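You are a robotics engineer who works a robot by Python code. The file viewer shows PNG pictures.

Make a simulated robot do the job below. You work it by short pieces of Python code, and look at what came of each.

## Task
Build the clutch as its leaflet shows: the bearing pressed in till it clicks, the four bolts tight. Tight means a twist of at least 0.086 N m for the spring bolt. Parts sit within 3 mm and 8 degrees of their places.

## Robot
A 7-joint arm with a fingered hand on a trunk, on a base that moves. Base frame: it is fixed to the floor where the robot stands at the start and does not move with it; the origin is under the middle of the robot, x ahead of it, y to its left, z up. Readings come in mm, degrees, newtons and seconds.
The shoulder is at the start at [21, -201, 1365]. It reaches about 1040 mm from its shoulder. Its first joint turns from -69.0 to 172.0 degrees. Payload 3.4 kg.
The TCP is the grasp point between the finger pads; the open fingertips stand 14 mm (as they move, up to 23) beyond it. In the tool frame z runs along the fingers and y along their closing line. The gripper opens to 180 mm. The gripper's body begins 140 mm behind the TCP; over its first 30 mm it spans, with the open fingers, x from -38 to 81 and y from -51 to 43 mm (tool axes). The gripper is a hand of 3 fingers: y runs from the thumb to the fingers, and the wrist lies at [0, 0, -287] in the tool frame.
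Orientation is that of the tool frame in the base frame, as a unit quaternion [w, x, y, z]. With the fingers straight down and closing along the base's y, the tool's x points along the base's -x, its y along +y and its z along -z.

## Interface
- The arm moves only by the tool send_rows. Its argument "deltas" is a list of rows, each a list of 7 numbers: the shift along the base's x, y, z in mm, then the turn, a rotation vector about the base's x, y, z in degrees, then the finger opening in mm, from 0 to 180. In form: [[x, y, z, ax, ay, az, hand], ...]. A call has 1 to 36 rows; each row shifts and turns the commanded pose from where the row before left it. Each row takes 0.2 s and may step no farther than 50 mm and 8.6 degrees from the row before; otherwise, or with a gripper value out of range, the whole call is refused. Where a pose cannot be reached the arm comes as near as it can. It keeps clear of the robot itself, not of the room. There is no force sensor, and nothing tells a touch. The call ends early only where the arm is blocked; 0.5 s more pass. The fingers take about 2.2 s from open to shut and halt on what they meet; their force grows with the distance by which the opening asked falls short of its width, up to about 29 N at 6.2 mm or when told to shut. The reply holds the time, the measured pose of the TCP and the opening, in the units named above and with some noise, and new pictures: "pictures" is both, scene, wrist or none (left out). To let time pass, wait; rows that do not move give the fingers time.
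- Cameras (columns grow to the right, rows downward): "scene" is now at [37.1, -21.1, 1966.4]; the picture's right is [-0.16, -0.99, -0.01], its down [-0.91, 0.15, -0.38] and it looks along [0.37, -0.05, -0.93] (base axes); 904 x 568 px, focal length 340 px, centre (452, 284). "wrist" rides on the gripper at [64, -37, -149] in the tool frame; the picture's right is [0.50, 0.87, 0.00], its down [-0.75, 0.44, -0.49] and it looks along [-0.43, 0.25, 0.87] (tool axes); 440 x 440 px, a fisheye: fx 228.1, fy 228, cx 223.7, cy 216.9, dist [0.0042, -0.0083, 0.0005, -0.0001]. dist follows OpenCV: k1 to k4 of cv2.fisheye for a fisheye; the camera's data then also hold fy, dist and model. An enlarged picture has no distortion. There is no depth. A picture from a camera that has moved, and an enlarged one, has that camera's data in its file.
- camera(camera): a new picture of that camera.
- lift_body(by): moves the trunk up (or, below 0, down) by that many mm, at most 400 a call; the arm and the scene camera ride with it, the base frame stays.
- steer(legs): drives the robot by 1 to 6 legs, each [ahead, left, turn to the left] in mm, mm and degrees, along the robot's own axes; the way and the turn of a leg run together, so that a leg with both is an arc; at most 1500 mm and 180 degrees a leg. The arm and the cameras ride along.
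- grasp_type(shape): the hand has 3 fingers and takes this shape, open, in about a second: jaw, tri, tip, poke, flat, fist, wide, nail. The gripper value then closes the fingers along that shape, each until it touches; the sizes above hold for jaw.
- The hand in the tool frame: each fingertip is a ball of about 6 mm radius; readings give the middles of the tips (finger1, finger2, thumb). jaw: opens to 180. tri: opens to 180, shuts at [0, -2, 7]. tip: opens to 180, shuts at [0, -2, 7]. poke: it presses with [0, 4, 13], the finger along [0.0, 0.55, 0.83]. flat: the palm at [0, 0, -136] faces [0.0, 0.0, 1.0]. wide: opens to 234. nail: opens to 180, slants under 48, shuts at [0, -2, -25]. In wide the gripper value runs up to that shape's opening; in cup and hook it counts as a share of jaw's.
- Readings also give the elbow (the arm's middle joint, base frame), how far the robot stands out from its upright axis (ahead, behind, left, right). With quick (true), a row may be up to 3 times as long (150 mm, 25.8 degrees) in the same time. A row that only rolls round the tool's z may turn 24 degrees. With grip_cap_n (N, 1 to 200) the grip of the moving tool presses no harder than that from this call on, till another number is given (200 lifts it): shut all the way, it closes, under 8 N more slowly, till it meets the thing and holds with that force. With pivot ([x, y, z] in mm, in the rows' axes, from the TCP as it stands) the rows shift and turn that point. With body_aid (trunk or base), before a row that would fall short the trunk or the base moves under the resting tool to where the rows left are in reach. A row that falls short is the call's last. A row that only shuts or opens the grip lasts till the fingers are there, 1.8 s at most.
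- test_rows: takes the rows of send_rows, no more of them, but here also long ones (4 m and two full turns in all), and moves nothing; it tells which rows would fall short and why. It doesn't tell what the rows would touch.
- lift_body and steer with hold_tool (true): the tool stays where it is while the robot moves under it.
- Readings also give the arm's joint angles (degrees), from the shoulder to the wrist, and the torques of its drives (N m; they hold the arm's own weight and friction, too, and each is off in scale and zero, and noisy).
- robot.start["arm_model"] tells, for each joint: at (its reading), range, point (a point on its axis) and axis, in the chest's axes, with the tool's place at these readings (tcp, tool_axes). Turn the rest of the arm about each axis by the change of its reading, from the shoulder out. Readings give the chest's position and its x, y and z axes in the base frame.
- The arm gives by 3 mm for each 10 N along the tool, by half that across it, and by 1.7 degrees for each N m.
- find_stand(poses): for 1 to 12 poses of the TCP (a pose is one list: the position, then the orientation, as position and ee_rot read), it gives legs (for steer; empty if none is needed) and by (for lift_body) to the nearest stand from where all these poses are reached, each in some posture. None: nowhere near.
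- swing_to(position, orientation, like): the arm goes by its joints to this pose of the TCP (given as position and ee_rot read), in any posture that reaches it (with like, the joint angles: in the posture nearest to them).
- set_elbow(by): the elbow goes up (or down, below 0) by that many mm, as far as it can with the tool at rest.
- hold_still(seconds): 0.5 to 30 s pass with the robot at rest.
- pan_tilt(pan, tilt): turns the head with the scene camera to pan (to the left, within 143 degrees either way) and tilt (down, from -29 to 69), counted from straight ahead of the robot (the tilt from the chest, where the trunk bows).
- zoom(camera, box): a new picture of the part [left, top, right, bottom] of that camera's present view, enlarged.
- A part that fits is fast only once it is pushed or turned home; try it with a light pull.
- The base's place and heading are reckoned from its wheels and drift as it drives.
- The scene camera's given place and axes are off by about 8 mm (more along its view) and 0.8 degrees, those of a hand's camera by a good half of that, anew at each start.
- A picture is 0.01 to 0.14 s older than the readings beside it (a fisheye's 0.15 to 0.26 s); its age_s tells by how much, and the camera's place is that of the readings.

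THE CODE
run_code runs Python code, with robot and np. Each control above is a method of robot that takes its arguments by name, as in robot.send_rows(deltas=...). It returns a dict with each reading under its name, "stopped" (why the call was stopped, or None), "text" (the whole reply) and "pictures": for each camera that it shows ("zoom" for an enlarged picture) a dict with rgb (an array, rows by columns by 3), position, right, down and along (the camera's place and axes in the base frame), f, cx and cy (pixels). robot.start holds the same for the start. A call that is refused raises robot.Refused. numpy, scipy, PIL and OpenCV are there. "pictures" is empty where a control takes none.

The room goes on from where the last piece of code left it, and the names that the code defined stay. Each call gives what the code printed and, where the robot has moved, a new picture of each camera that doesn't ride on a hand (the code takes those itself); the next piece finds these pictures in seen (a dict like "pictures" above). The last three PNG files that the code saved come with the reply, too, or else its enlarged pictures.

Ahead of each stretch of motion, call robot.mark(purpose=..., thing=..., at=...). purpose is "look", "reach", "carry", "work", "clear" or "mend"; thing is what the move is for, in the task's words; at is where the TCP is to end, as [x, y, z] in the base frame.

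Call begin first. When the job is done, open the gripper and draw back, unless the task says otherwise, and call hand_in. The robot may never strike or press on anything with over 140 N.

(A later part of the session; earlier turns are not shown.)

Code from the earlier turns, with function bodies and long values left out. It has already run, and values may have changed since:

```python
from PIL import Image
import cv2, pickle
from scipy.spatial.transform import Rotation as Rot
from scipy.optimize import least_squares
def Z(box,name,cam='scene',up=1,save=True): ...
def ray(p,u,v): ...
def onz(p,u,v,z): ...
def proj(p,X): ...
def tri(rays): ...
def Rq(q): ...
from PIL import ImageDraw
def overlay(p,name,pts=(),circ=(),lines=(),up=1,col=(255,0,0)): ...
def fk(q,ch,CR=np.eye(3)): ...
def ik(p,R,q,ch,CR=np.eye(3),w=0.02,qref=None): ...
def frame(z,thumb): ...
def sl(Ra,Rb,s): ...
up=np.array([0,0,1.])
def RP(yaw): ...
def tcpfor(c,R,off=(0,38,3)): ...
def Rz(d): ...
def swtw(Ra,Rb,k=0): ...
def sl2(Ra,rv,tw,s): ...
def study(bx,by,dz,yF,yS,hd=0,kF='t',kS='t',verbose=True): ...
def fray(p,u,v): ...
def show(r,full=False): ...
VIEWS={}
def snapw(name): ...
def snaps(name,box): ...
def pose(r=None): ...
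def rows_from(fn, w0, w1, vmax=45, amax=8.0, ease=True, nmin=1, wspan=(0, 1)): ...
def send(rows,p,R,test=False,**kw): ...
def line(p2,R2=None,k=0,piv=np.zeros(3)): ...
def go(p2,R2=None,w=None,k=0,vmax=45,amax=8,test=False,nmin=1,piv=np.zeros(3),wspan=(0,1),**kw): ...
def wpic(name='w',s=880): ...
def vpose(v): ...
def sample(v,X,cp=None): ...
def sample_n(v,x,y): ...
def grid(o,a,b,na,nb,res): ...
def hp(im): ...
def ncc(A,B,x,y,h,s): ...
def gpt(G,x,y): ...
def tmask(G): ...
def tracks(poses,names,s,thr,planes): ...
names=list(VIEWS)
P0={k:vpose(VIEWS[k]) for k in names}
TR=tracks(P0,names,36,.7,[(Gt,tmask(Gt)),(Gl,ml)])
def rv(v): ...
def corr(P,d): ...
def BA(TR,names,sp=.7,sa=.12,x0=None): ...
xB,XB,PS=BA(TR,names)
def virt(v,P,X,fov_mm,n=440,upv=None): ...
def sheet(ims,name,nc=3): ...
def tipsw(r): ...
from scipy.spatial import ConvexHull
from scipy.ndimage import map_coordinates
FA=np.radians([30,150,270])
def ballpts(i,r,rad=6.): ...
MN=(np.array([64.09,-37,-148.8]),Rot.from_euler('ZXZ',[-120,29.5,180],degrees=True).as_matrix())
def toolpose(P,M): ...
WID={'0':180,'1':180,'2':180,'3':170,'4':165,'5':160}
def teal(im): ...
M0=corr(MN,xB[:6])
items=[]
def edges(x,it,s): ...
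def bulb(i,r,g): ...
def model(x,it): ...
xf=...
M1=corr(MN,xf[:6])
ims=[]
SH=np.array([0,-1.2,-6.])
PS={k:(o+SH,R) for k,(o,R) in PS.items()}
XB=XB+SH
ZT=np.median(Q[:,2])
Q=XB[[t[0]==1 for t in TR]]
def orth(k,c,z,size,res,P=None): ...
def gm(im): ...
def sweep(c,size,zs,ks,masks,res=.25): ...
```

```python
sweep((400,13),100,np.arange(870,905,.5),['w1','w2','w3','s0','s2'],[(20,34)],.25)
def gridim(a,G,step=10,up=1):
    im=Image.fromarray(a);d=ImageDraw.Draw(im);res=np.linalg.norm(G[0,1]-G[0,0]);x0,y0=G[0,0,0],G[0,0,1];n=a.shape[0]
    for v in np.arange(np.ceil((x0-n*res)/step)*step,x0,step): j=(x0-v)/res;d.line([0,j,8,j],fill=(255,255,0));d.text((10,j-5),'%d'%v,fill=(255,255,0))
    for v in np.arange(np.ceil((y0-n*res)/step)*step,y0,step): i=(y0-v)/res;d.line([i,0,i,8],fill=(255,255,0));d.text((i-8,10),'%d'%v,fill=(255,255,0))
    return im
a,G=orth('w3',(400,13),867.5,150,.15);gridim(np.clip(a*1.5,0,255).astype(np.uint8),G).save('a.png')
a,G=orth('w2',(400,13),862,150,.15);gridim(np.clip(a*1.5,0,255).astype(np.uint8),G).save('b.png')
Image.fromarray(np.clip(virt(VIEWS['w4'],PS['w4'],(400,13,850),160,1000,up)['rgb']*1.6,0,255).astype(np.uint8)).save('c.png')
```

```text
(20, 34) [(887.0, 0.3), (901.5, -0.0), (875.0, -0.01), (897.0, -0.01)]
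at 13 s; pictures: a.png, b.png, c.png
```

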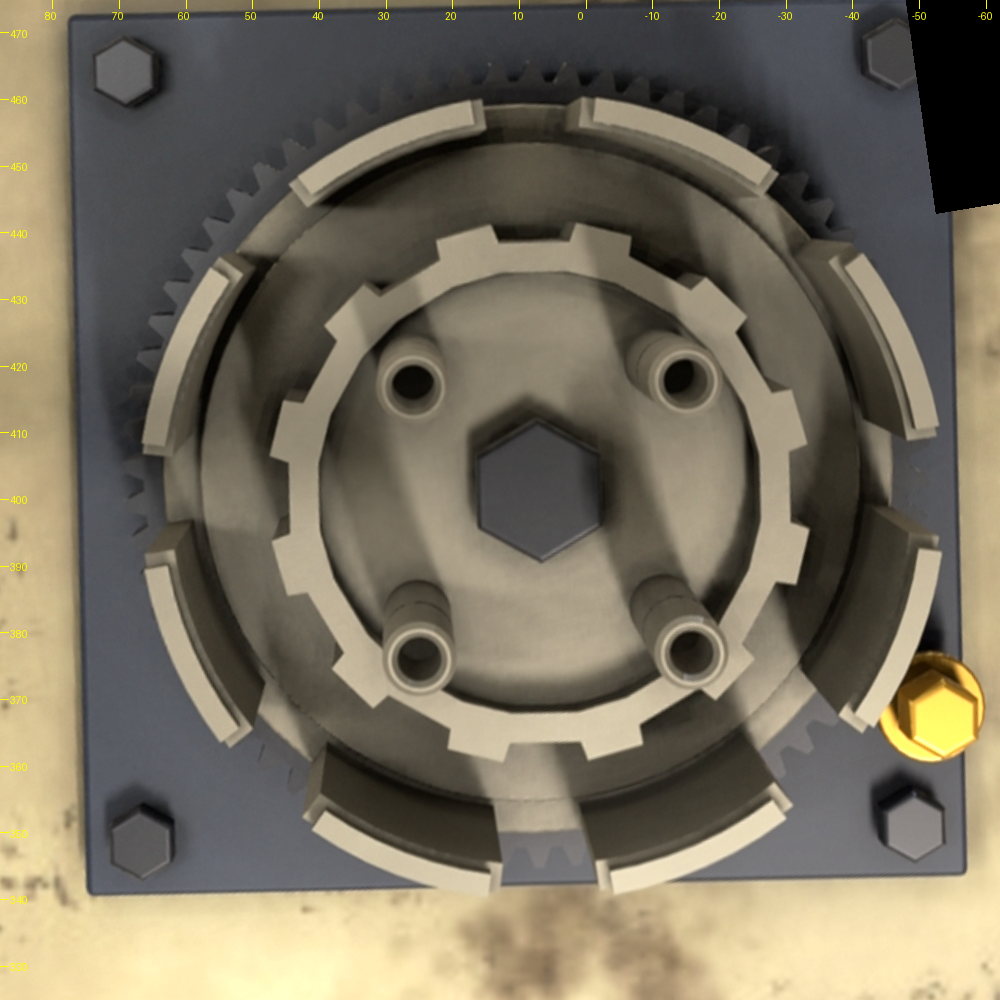

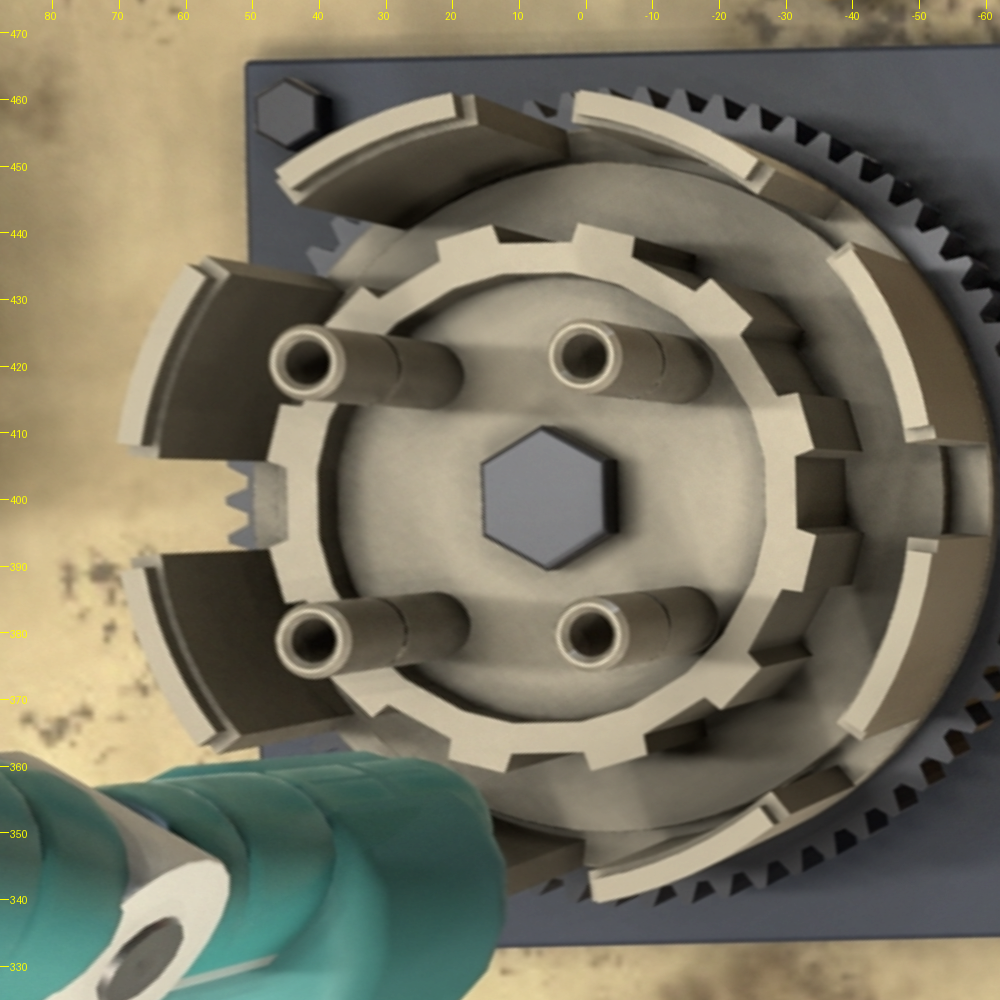

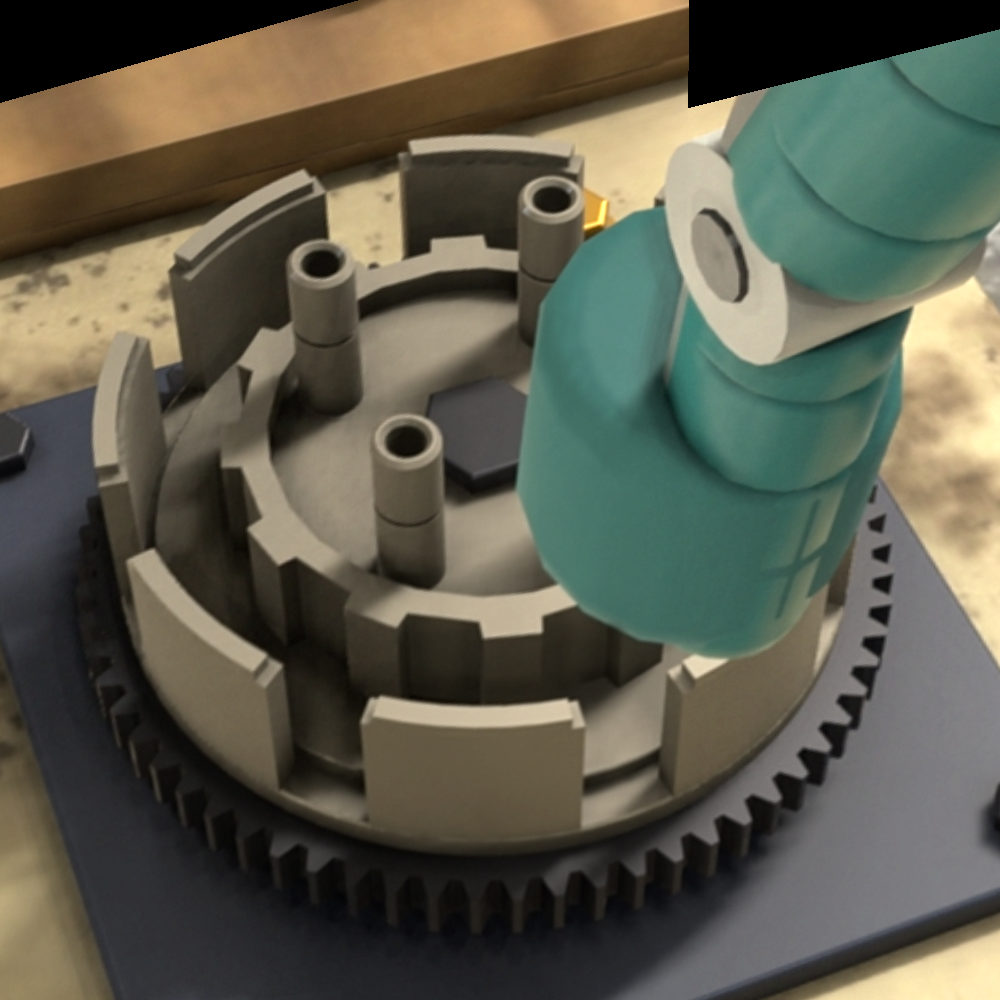

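```python
def arc(r,a0,a1,z,step=1.5):
    n=max(int(abs(a1-a0)*np.pi/180*60/step),2) if False else max(int(abs(a1-a0)/step),2)
    a=np.radians(np.linspace(a0,a1,n));return np.c_[r*np.cos(a),r*np.sin(a),np.full(n,z)],np.c_[-np.sin(a),np.cos(a),0*a]
def seg(a,b,n=3):
    a,b=np.array(a,float),np.array(b,float);s=(np.arange(n)+.5)/n;return a+(b-a)*s[:,None],np.tile((b-a)/np.linalg.norm(b-a),(n,1))
def rotp(e,d): return e[0]@Rz(d).T,e[1]@Rz(d).T
def cat(L): return np.vstack([e[0] for e in L]),np.vstack([e[1] for e in L])
def findedges(v,P,X,T,s,res=.08,pol=None):
    """search along image normals (units mm at the point's depth); returns unit image normals and found normalised points"""
    o,R=P;C=(X-o)@R;x=C[:,:2]/C[:,2:];C2=(X+T*.1-o)@R;t=C2[:,:2]/C2[:,2:]-x;t/=np.linalg.norm(t,axis=1)[:,None];n=np.c_[-t[:,1],t[:,0]]
    d=np.arange(-s-.6,s+.6,res);prof=0;ok=True
    for w in(-.3,0,.3):
        L=x[:,None]+(d[None,:,None]*n[:,None]+w*t[:,None])/C[:,2][:,None,None]
        a,m=sample_n(v,L[...,0],L[...,1]);prof=prof+a.astype(np.float32);ok=ok&m.all(1)
    prof=cv2.GaussianBlur(prof/3,(0,1),1.8);lg=np.log(prof+12);g=np.linalg.norm(np.gradient(lg,axis=1),axis=2)/res
    tl=((prof[...,1]+prof[...,2])/2-prof[...,0])/(prof.mean(-1)+3);ok&=~(tl>.33).any(1)
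    w=np.exp(-.5*(d/(s*.8))**2);m=int(.5/res);j=(g*w)[:,m:-m].argmax(1)+m;I=np.arange(len(X))
    den=g[I,j-1]-2*g[I,j]+g[I,j+1];dd=d[j]+res*np.clip(.5*(g[I,j-1]-g[I,j+1])/np.where(abs(den)<1e-9,-1e-9,den),-1,1)
    ok&=(g[I,j]>.25)&(j>m)&(j<len(d)-m-1)&(C[:,2]>20)
    return n,x+dd[:,None]*n/C[:,2:],ok
def efit(mod,x0,vs,ss=(2,1.2,.7,.5),sig=None,vis=None,verbose=True):
    """mod(x)->(X,T) world; vs list of (view,P)"""
    x=np.array(x0,float);x0=x.copy();sig=np.full(len(x),50.) if sig is None else np.array(sig,float)
    for s in ss:
        X,T=mod(x);E=[]
        for v,P in vs:
            n,y,ok=findedges(v,P,X,T,s)
            if vis is not None: ok&=vis(x,X,P)
            E.append((n,y,ok))
        def res(x,raw=False):
            X,_=mod(x);o=[]
            for (v,P),(n,y,ok) in zip(vs,E):
                C=(X[ok]-P[0])@P[1];o.append(((C[:,:2]/C[:,2:]-y[ok])*n[ok]).sum(1)*C[:,2])
            if raw: return o
            o=np.concatenate(o);c=max(s/4,.12);return np.r_[np.sign(o)*np.sqrt(c*c*np.log1p((o/c)**2))/.3,(x-x0)/sig]
        x=least_squares(res,x,max_nfev=15).x
    if verbose: print('fit',x,[(len(o),round(float(np.median(abs(o))),2) if len(o) else None) for o in res(x,True)],'of',len(X))
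    return x
def basket_edges(g,parts='bhp'):
    ro,ri,zb,rr,rg,zh,wr,rp,zp,rpi=g;L=[]
    for k in range(8):
        if 'b' in parts: L+= [arc(ro,45*k+11,45*k+34,zb,2),arc(ri,45*k+11,45*k+34,zb,2)]
    for k in range(12):
        if 'h' in parts:
            L+=[rotp(seg((rr,-wr*.8,zh),(rr,wr*.8,zh),4),30*k+15),rotp(seg((rg,-4,zh),(rg,4,zh),4),30*k)]
            L+=[rotp(seg((rg+.8,s*wr,zh),(rr-.4,s*wr,zh),2),30*k+15) for s in(-1,1)]
    for k in range(4):
        if 'p' in parts:
            e=arc(rpi,0,340,zp,20);L.append(rotp((e[0]+[rp,0,0],e[1]),90*k+45))
    return cat(L)
def place(e,p,R): return e[0]@R.T+p,e[1]@R.T
def VP(*ks): return [(VIEWS[k],PS[k]) for k in ks]
xb=efit(lambda x:place(basket_edges(x[3:]),np.array([x[0],x[1],0]),Rz(x[2])),[400.8,6.6,1,60,56.6,867.5,40.3,37.7,862,4.2,26,887,3],VP('w1','w2','w3','s0','s2'))
BC=np.array([xb[0],xb[1],0]);BY=xb[2];BGm=xb[3:]
def draw(vp,X,im=None,col=(255,0,0),gain=1.5):
    im=im or Image.fromarray(np.clip(vp['rgb']*gain,0,255).astype(np.uint8));d=ImageDraw.Draw(im)
    for u,v in proj(vp,X): d.ellipse([u-1,v-1,u+1,v+1],fill=col)
    return im
draw(virt(VIEWS['w3'],PS['w3'],BC+[0,0,865],140,900),place(basket_edges(BGm),BC,Rz(BY))[0]).save('a.png')
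Image.fromarray(np.clip(virt(VIEWS['w5'],PS['w5'],(432,355,875),170,1000,up)['rgb']*1.7,0,255).astype(np.uint8)).save('b.png')
Image.fromarray(np.clip(virt(VIEWS['w2'],PS['w2'],(455,170,875),170,1000,up)['rgb']*1.7,0,255).astype(np.uint8)).save('c.png')
```

```text
fit [400.32   6.68   1.28  60.71  56.95 867.25  41.49  38.33 862.2    4.62  26.92 886.96   2.92] [(368, 0.07), (353, 0.07), (385, 0.05), (388, 0.08), (388, 0.06)] of 388
at 13 s; pictures: a.png, b.png, c.png
```

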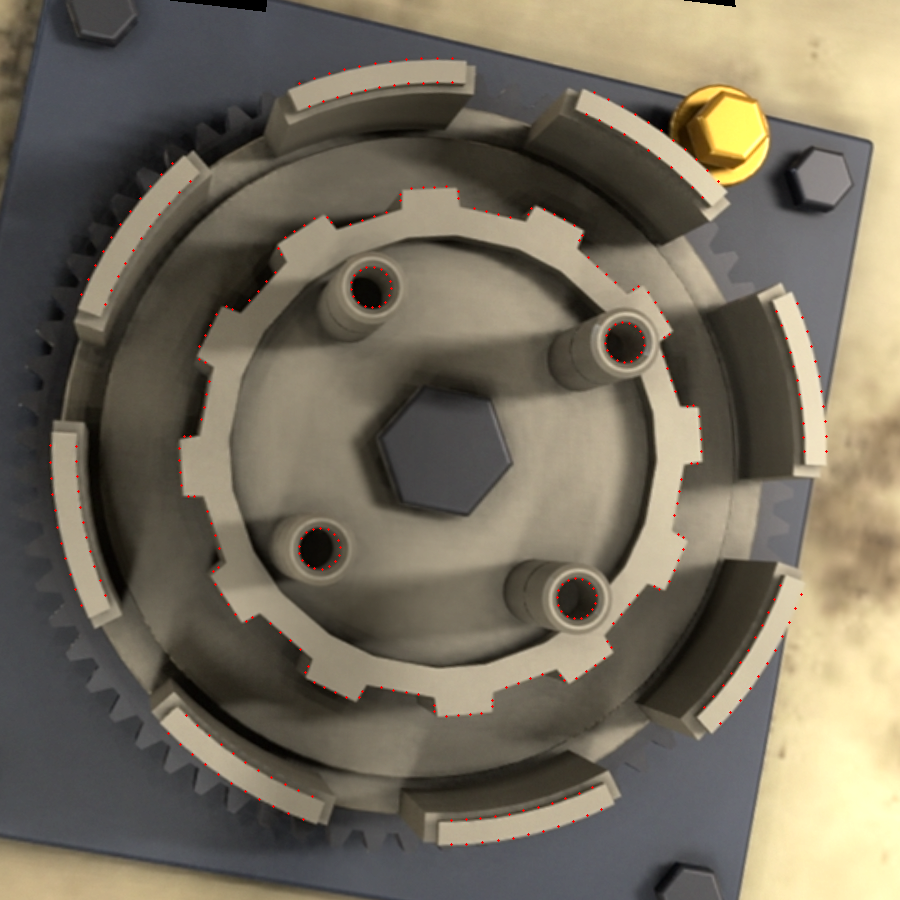

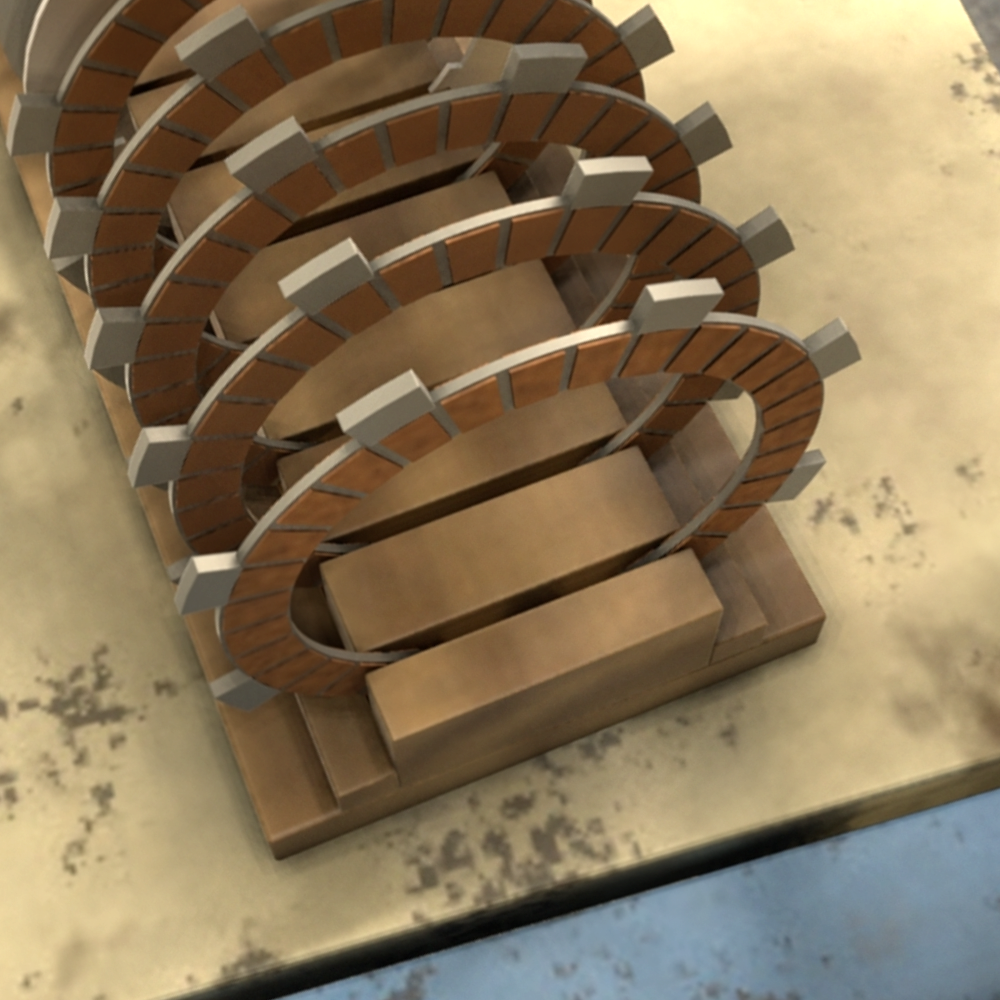

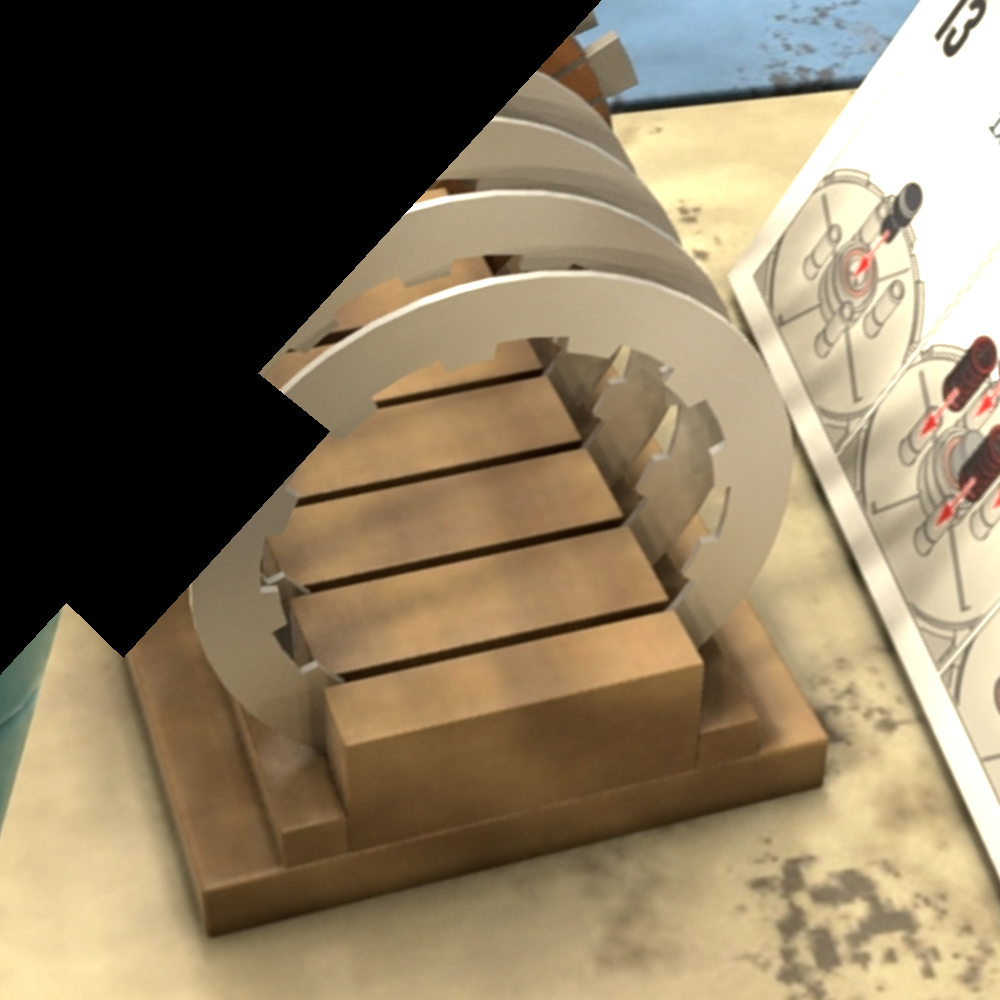

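```python
def ring_edges(kind,g):
    """returns X,T,wall normal,face sign"""
    L=[];W=[]
    def add(e,wn): L.append(e);W.append(wn(e) if callable(wn) else np.tile(wn,(len(e[0]),1)))
    rad=lambda s:(lambda e:s*e[0]*[1,1,0]/np.hypot(e[0][:,0],e[0][:,1])[:,None])
    if kind=='F':
        ro,ri,rt,wt,t=g
        for k in range(8):
            add(arc(ro,45*k+9,45*k+36,0,3),rad(1));add(arc(ri,45*k+2,45*k+43,0,5),rad(-1))
            add(rotp(seg((rt,-wt*.85,0),(rt,wt*.85,0),4),45*k),Rz(45*k)@[1,0,0])
            for s in(-1,1): add(rotp(seg((ro+1,s*wt,0),(rt-.5,s*wt,0),4),45*k),Rz(45*k)@[0,s,0])
    else:
        ro,ri,rt,wt,t=g
        for k in range(12):
            add(arc(ro,30*k+1.5,30*k+28.5,0,3),rad(1));add(arc(ri,30*k+9,30*k+21,0,3),rad(-1))
            add(rotp(seg((rt,-wt*.85,0),(rt,wt*.85,0),3),30*k),Rz(30*k)@[-1,0,0])
            for s in(-1,1): add(rotp(seg((rt+.4,s*wt,0),(ri-.7,s*wt,0),3),30*k),Rz(30*k)@[0,s,0])
    X,T=cat(L);W=np.vstack(W);n=len(X)
    return np.vstack([X+[0,0,t/2],X-[0,0,t/2]]),np.vstack([T,T]),np.vstack([W,W]),np.r_[np.ones(n),-np.ones(n)]
GEO={'F':[54,43,61,6,3.],'S':[54,42.5,39,4.5,1.6]}
def rpose(x,R0): return np.array(x[:3]),R0@rv(x[3:6])
def fitring(kind,c0,R0,vs,ss=(2,1.2,.7,.5),geo=False,zmin=-1e9,sig=(5,5,5,5,5,5),verbose=True,mask=None):
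    E=ring_edges(kind,GEO[kind])
    def mod(x): return place((ring_edges(kind,x[6:]) if geo else E)[:2],*rpose(x,R0))
    def vis(x,X,P):
        R=rpose(x,R0)[1];d=P[0]-X;d/=np.linalg.norm(d,axis=1)[:,None]
        a=(d@R[:,2])*E[3];b=((E[2]@R.T)*d).sum(1)
        m=((a>.03)|(b>.03))&(X[:,2]>zmin)
        return m&mask(X,P) if mask else m
    x=efit(mod,list(c0)+[0,0,0]+(list(GEO[kind]) if geo else []),vs,ss,list(sig)+([2,2,2,1,.5] if geo else []),vis,verbose)
    return (*rpose(x,R0),x[6:]) if geo else rpose(x,R0)
def drawring(kind,c,R,v,P,n=660,fov=150,upv=None,gain=1.6):
    E=ring_edges(kind,GEO[kind]);X=E[0]@R.T+c;d=P[0]-X;d/=np.linalg.norm(d,axis=1)[:,None]
    m=((d@R[:,2])*E[3]>0)|(((E[2]@R.T)*d).sum(1)>0)
    return draw(virt(v,P,c,fov,n,upv),X[m],gain=gain)
vb=virt(VIEWS['w5'],PS['w5'],(432,355,875),170,1000,up);vc=virt(VIEWS['w2'],PS['w2'],(455,170,875),170,1000,up)
for nm,vp,uv in [('rack corner FL',vb,(822,643)),('rack corner BL',vb,(278,859)),('FR',vc,(210,936)),('BR',vc,(823,785))]: print(nm,onz(vp,*uv,ZT))
sv=virt(VIEWS['s2'],PS['s2'],(440,265,875),260,1000,up);Image.fromarray(np.clip(sv['rgb']*1.6,0,255).astype(np.uint8)).save('a.png')
sw=virt(VIEWS['w4'],PS['w4'],(440,265,875),300,1000,(1,0,0));Image.fromarray(np.clip(sw['rgb']*1.6,0,255).astype(np.uint8)).save('b.png')
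```

```text
rack corner FL [365.42 367.69 799.59]
rack corner BL [484.9  383.43 799.59]
FR [398.01 146.39 799.59]
BR [516.58 162.92 799.59]
at 13 s; pictures: a.png, b.png
```

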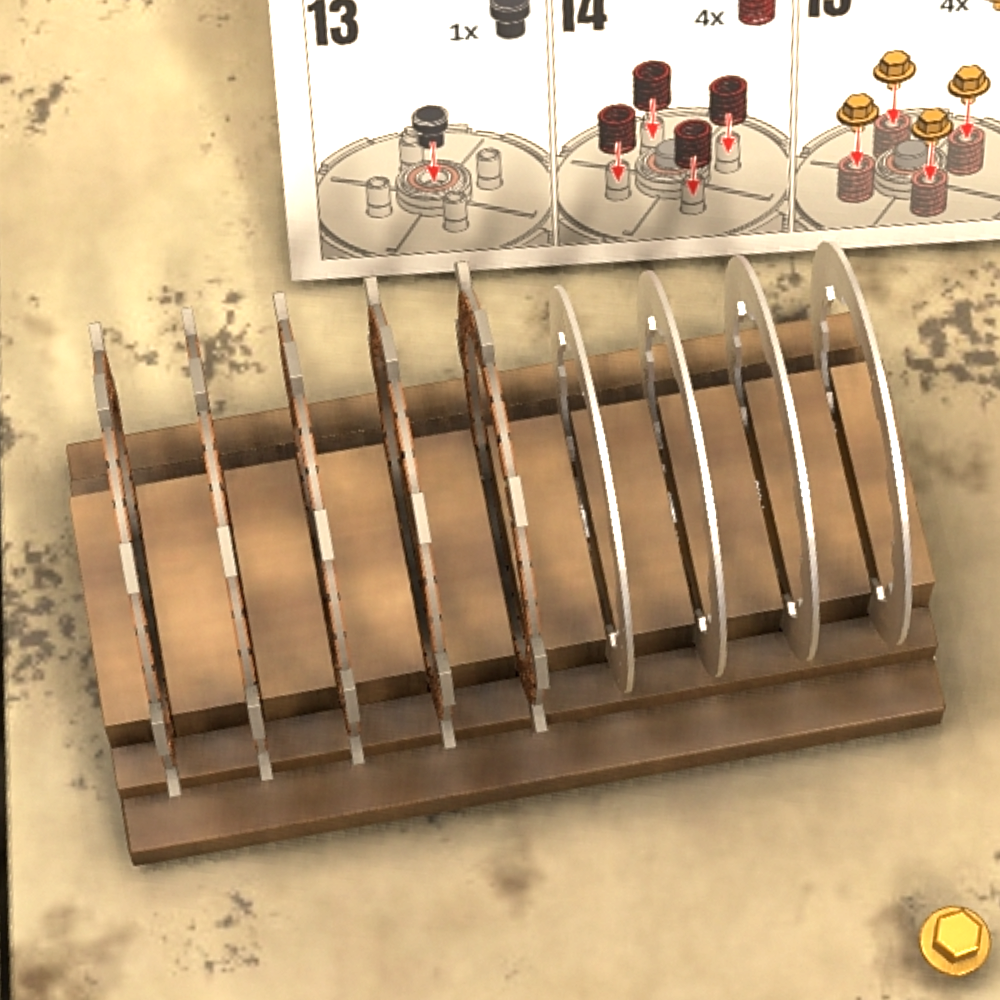

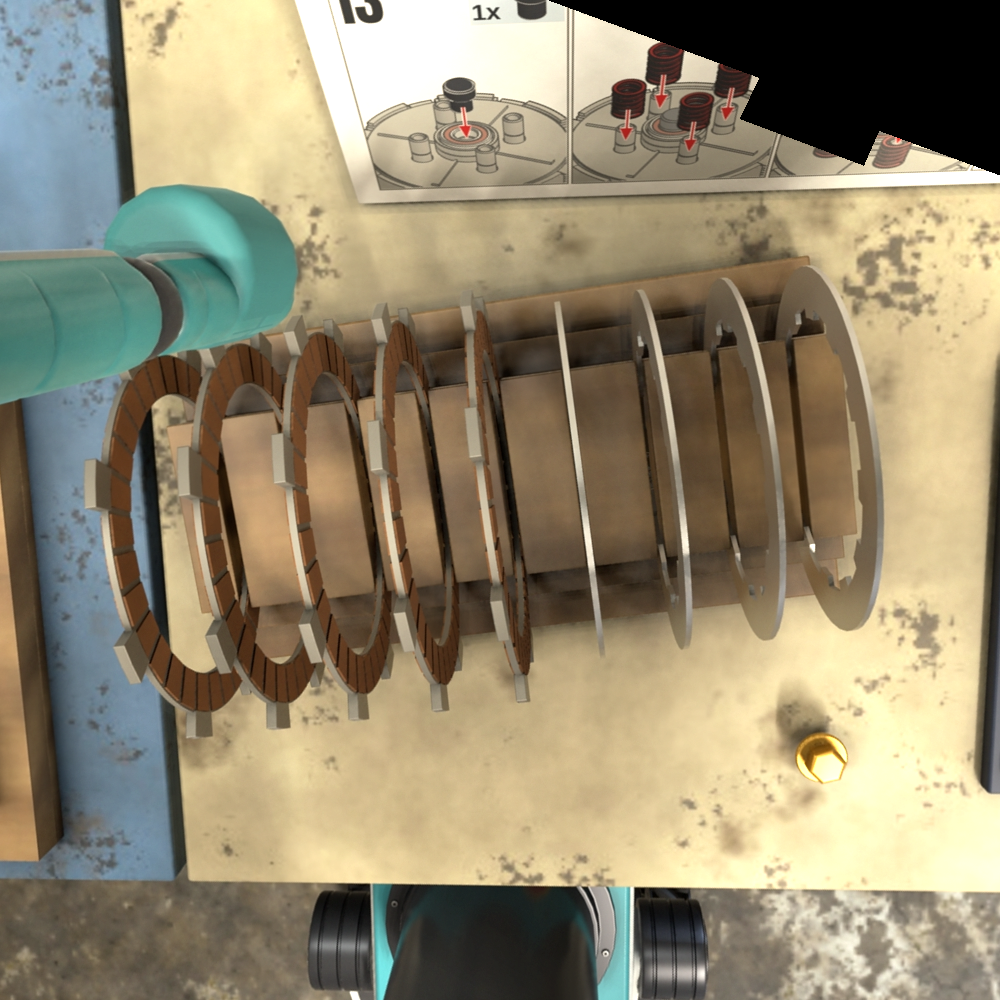

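```python
for nm,a,b_ in [('F1 top',(128,568),(97,484)),('F5 top',(517,501),(475,432)),('F1 front',(174,790),(199,733)),('F5 front',(541,725),(522,696))]:
    print(nm,tri([ray(sv,*a),ray(sw,*b_)]))
RC=np.mean([[365.42,367.69],[484.9,383.43],[398.01,146.39],[516.58,162.92]],0)
an=np.arctan2(32.1,220.9);nL=np.array([-np.sin(an),np.cos(an),0]);eX=np.array([np.cos(an),np.sin(an),0]);print(RC,np.degrees(an))
RR0=np.stack([eX,-up,nL],1);print(np.linalg.det(RR0))
def slot(i,z=870): return np.r_[RC,z]+nL*(96-24*i)
c,R,g=fitring('F',slot(0,871),RR0,VP('w4','w5'),ss=(3,2,1.2,.7,.5),geo=True,zmin=845)
GEO['F']=list(g)
c2,R2,g=fitring('S',slot(8,868),RR0,VP('w1','w2','w3','w4'),ss=(4,3,2,1.2,.7,.5),geo=True,zmin=845)
GEO['S']=list(g)
sheet([drawring('F',c,R,*VP('w5')[0],upv=up),drawring('F',c,R,*VP('w4')[0],upv=up),drawring('S',c2,R2,*VP('w2')[0],upv=up),drawring('S',c2,R2,*VP('w3')[0],upv=up)],'a',2)
```

```text
F1 top (array([435.24, 373.58, 877.82]), [np.float64(15.723029826715722), np.float64(15.72302982671597)])
F5 top (array([455.23, 267.57, 838.84]), [np.float64(8.109987330515475), np.float64(8.109987330515535)])
F1 front (array([365.06, 354.09, 881.48]), [np.float64(4.393336058746903), np.float64(4.393336058746684)])
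F5 front (array([378.32, 257.56, 874.75]), [np.float64(0.469555511506984), np.float64(0.4695555115069823)])
[441.23 265.11] 8.26804174943218
1.0
fit [428.   359.99 871.21   0.12   0.38  -0.5   55.23  43.37  58.53   6.54   0.32] [(161, 0.14), (168, 0.16)] of 464
fit [454.67 169.55 867.23  -0.92   0.14   1.13  54.24  38.85  38.82   0.08   0.02] [(189, 0.1), (160, 0.14), (180, 0.1), (207, 0.12)] of 528
at 13 s; pictures: a.png
```

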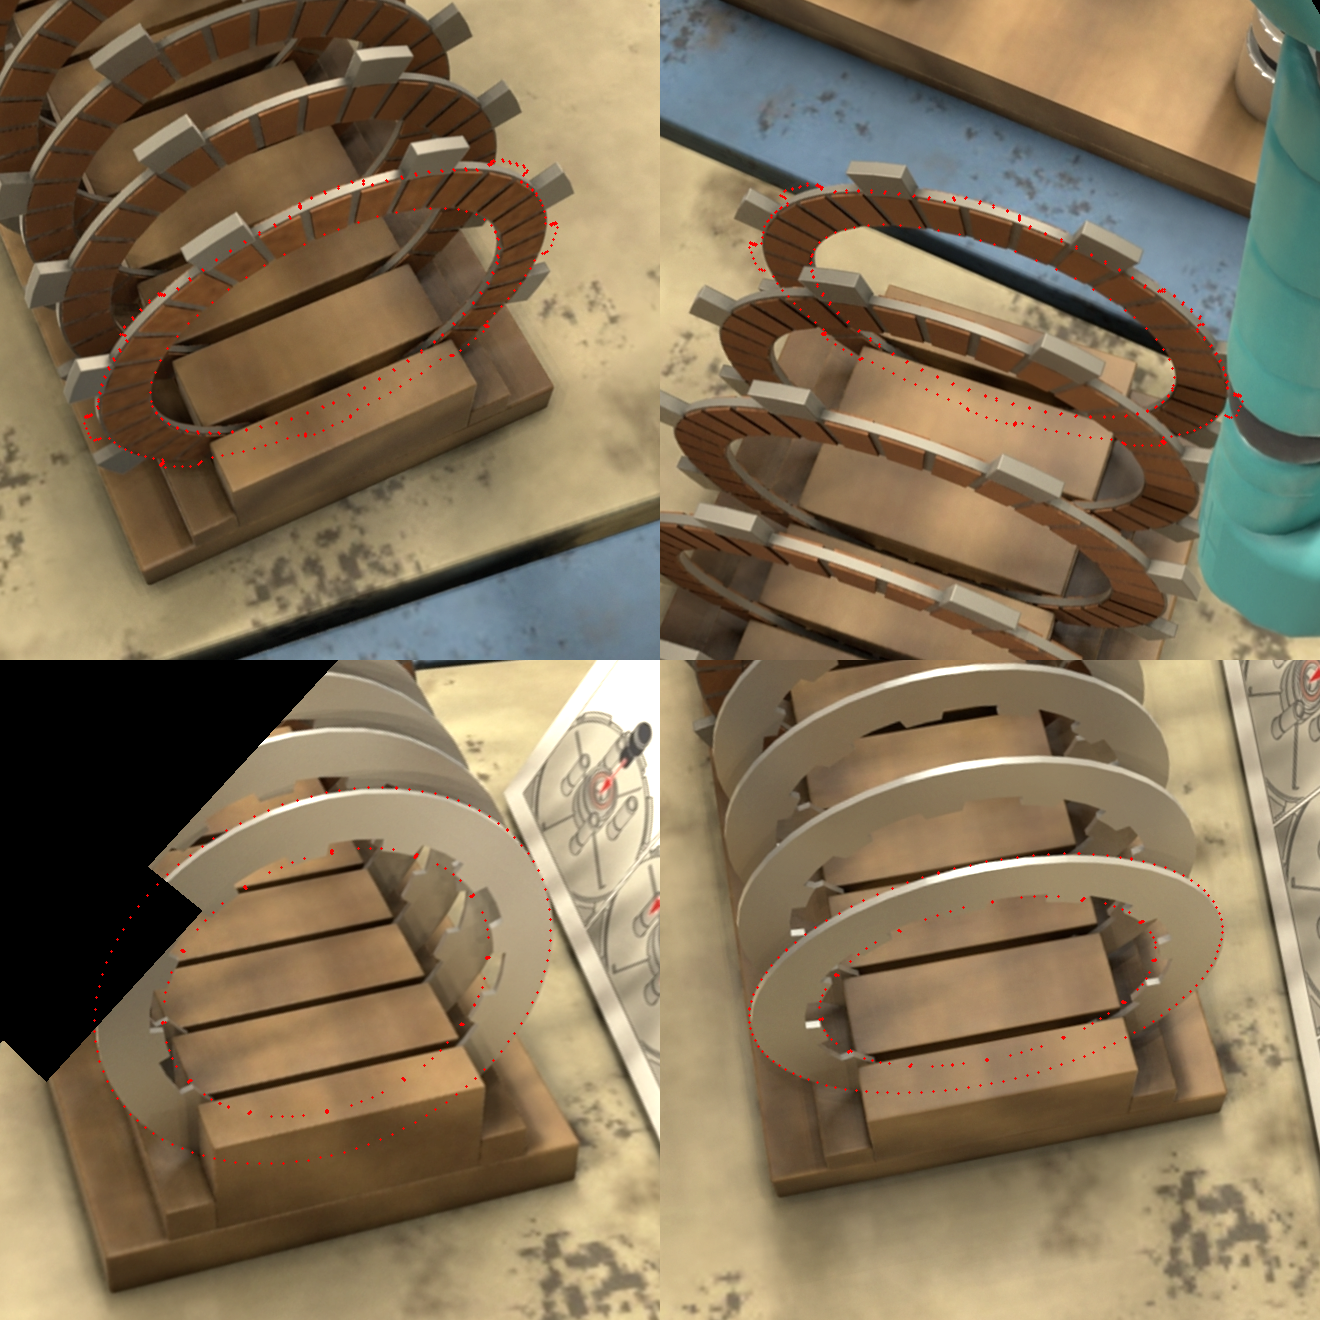

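```python
def face(v,P,c,R,off=0,size=140,res=.2,gain=1.7):
    n=int(size/res);G=grid(c+R@[-(n-1)*res/2,-(n-1)*res/2,off],R[:,0],R[:,1],n,n,res)
    im=Image.fromarray(np.clip(sample(v,G,P)[0]*gain,0,255).astype(np.uint8));d=ImageDraw.Draw(im)
    for a in range(0,360,15):
        u=np.array([np.cos(np.radians(a)),np.sin(np.radians(a))]);d.line([tuple(n/2+u*65/res),tuple(n/2+u*68/res)],fill=(255,0,0));d.text(tuple(n/2+u*33/res-5),str(a),fill=(0,255,255))
    return im
sheet([face(*VP('w5')[0],slot(0,870),RR0,1.5),face(*VP('w4')[0],slot(0,870),RR0,-1.5),face(*VP('w2')[0],c2,RR0,-.8),face(*VP('w3')[0],c2,RR0,-.8)],'a',2)
```

```text
at 13 s; pictures: a.png
```

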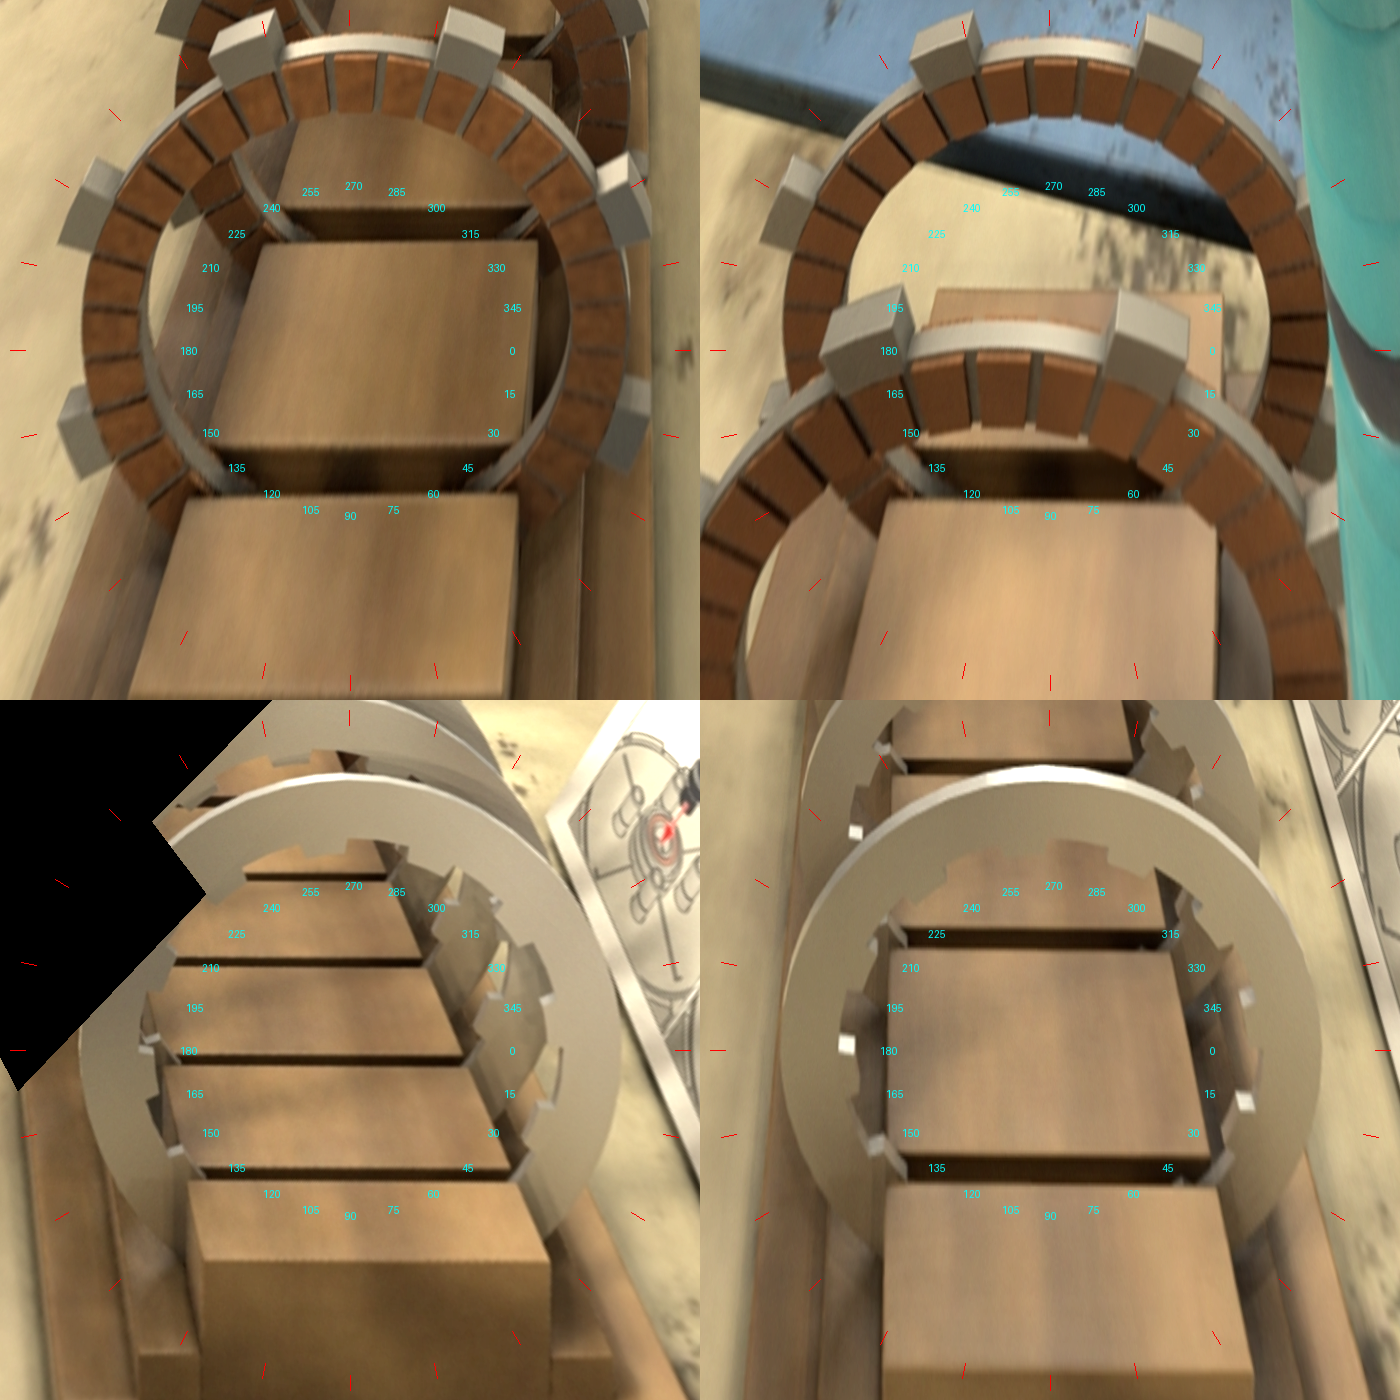

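```python
GEO={'F':[55,43.3,61,6.3,3.],'S':[54.3,42.3,39,4.9,1.6]}
RR1=RR0@Rz(-22.5);RRS=RR0@Rz(22.5)
c,R,g=fitring('F',slot(0,875)+eX*1.2,RR1,VP('w4','w5'),ss=(1.2,1,.7,.5),geo=True,zmin=850);GEO['F']=list(g)
c2,R2,g=fitring('S',c2,RRS,VP('w1','w2','w3','w4'),ss=(1,.7,.5,.5),geo=True,zmin=850);GEO['S']=list(g)
sheet([drawring('F',c,R,*VP('w5')[0],upv=up),drawring('F',c,R,*VP('w4')[0],upv=up),drawring('S',c2,R2,*VP('w2')[0],upv=up),drawring('S',c2,R2,*VP('w3')[0],upv=up)],'a',2)
RINGS={}
for i in range(9):
    kind='F' if i<5 else 'S'
    c0=c-nL*24*i if i<5 else c2+nL*24*(8-i)
    RINGS[i]=fitring(kind,c0,RR1 if i<5 else RRS,VP('w3','w4','w5','s0','s2') ,ss=(1.2,.8,.5),zmin=865)
    print(i,RINGS[i][0]-c0)
```

```text
fit [428.38 359.99 873.34  -0.06   0.3    0.21  54.74  43.31  61.88   6.     2.7 ] [(193, 0.14), (216, 0.15)] of 464
fit [454.83 169.5  867.29   0.11   0.27   0.04  54.06  42.26  39.18   4.41   1.72] [(195, 0.1), (179, 0.09), (195, 0.07), (206, 0.09)] of 528
fit [428.34 360.17 873.46   0.15   0.36   0.17] [(119, 0.21), (165, 0.17), (179, 0.16), (186, 0.21), (121, 0.22)] of 464
0 [-0.04  0.18  0.12]
fit [431.76 336.44 873.47   0.22   0.45  -0.03] [(129, 0.15), (176, 0.21), (178, 0.18), (187, 0.21), (127, 0.25)] of 464
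1 [-0.07  0.2   0.12]
fit [435.03 312.48 873.51  -0.02   0.41   0.03] [(116, 0.18), (188, 0.19), (176, 0.18), (182, 0.24), (114, 0.24)] of 464
2 [-0.25 -0.01  0.17]
fit [438.33 288.63 873.49   0.     0.39  -0.07] [(116, 0.18), (187, 0.16), (174, 0.19), (187, 0.19), (180, 0.23)] of 464
3 [-0.4  -0.1   0.15]
fit [441.63 264.91 873.39   0.12   0.43  -0.  ] [(138, 0.16), (178, 0.16), (159, 0.19), (182, 0.18), (178, 0.17)] of 464
4 [-0.55 -0.08  0.05]
fit [444.81 241.01 867.3    0.2    0.23   0.21] [(173, 0.09), (139, 0.05), (144, 0.12), (198, 0.12), (195, 0.13)] of 528
5 [0.34 0.26 0.01]
fit [448.16 217.17 867.29   0.19   0.27   0.14] [(172, 0.08), (186, 0.05), (171, 0.15), (186, 0.12), (179, 0.1)] of 528
6 [0.24 0.17 0.  ]
fit [451.48 193.32 867.31   0.15   0.29   0.1 ] [(159, 0.05), (159, 0.05), (164, 0.12), (179, 0.11), (189, 0.11)] of 528
7 [0.11 0.07 0.02]
fit [454.78 169.48 867.32   0.11   0.29   0.22] [(162, 0.05), (178, 0.1), (158, 0.11), (182, 0.1), (189, 0.1)] of 528
8 [-0.05 -0.01  0.03]
at 13 s; pictures: a.png
```

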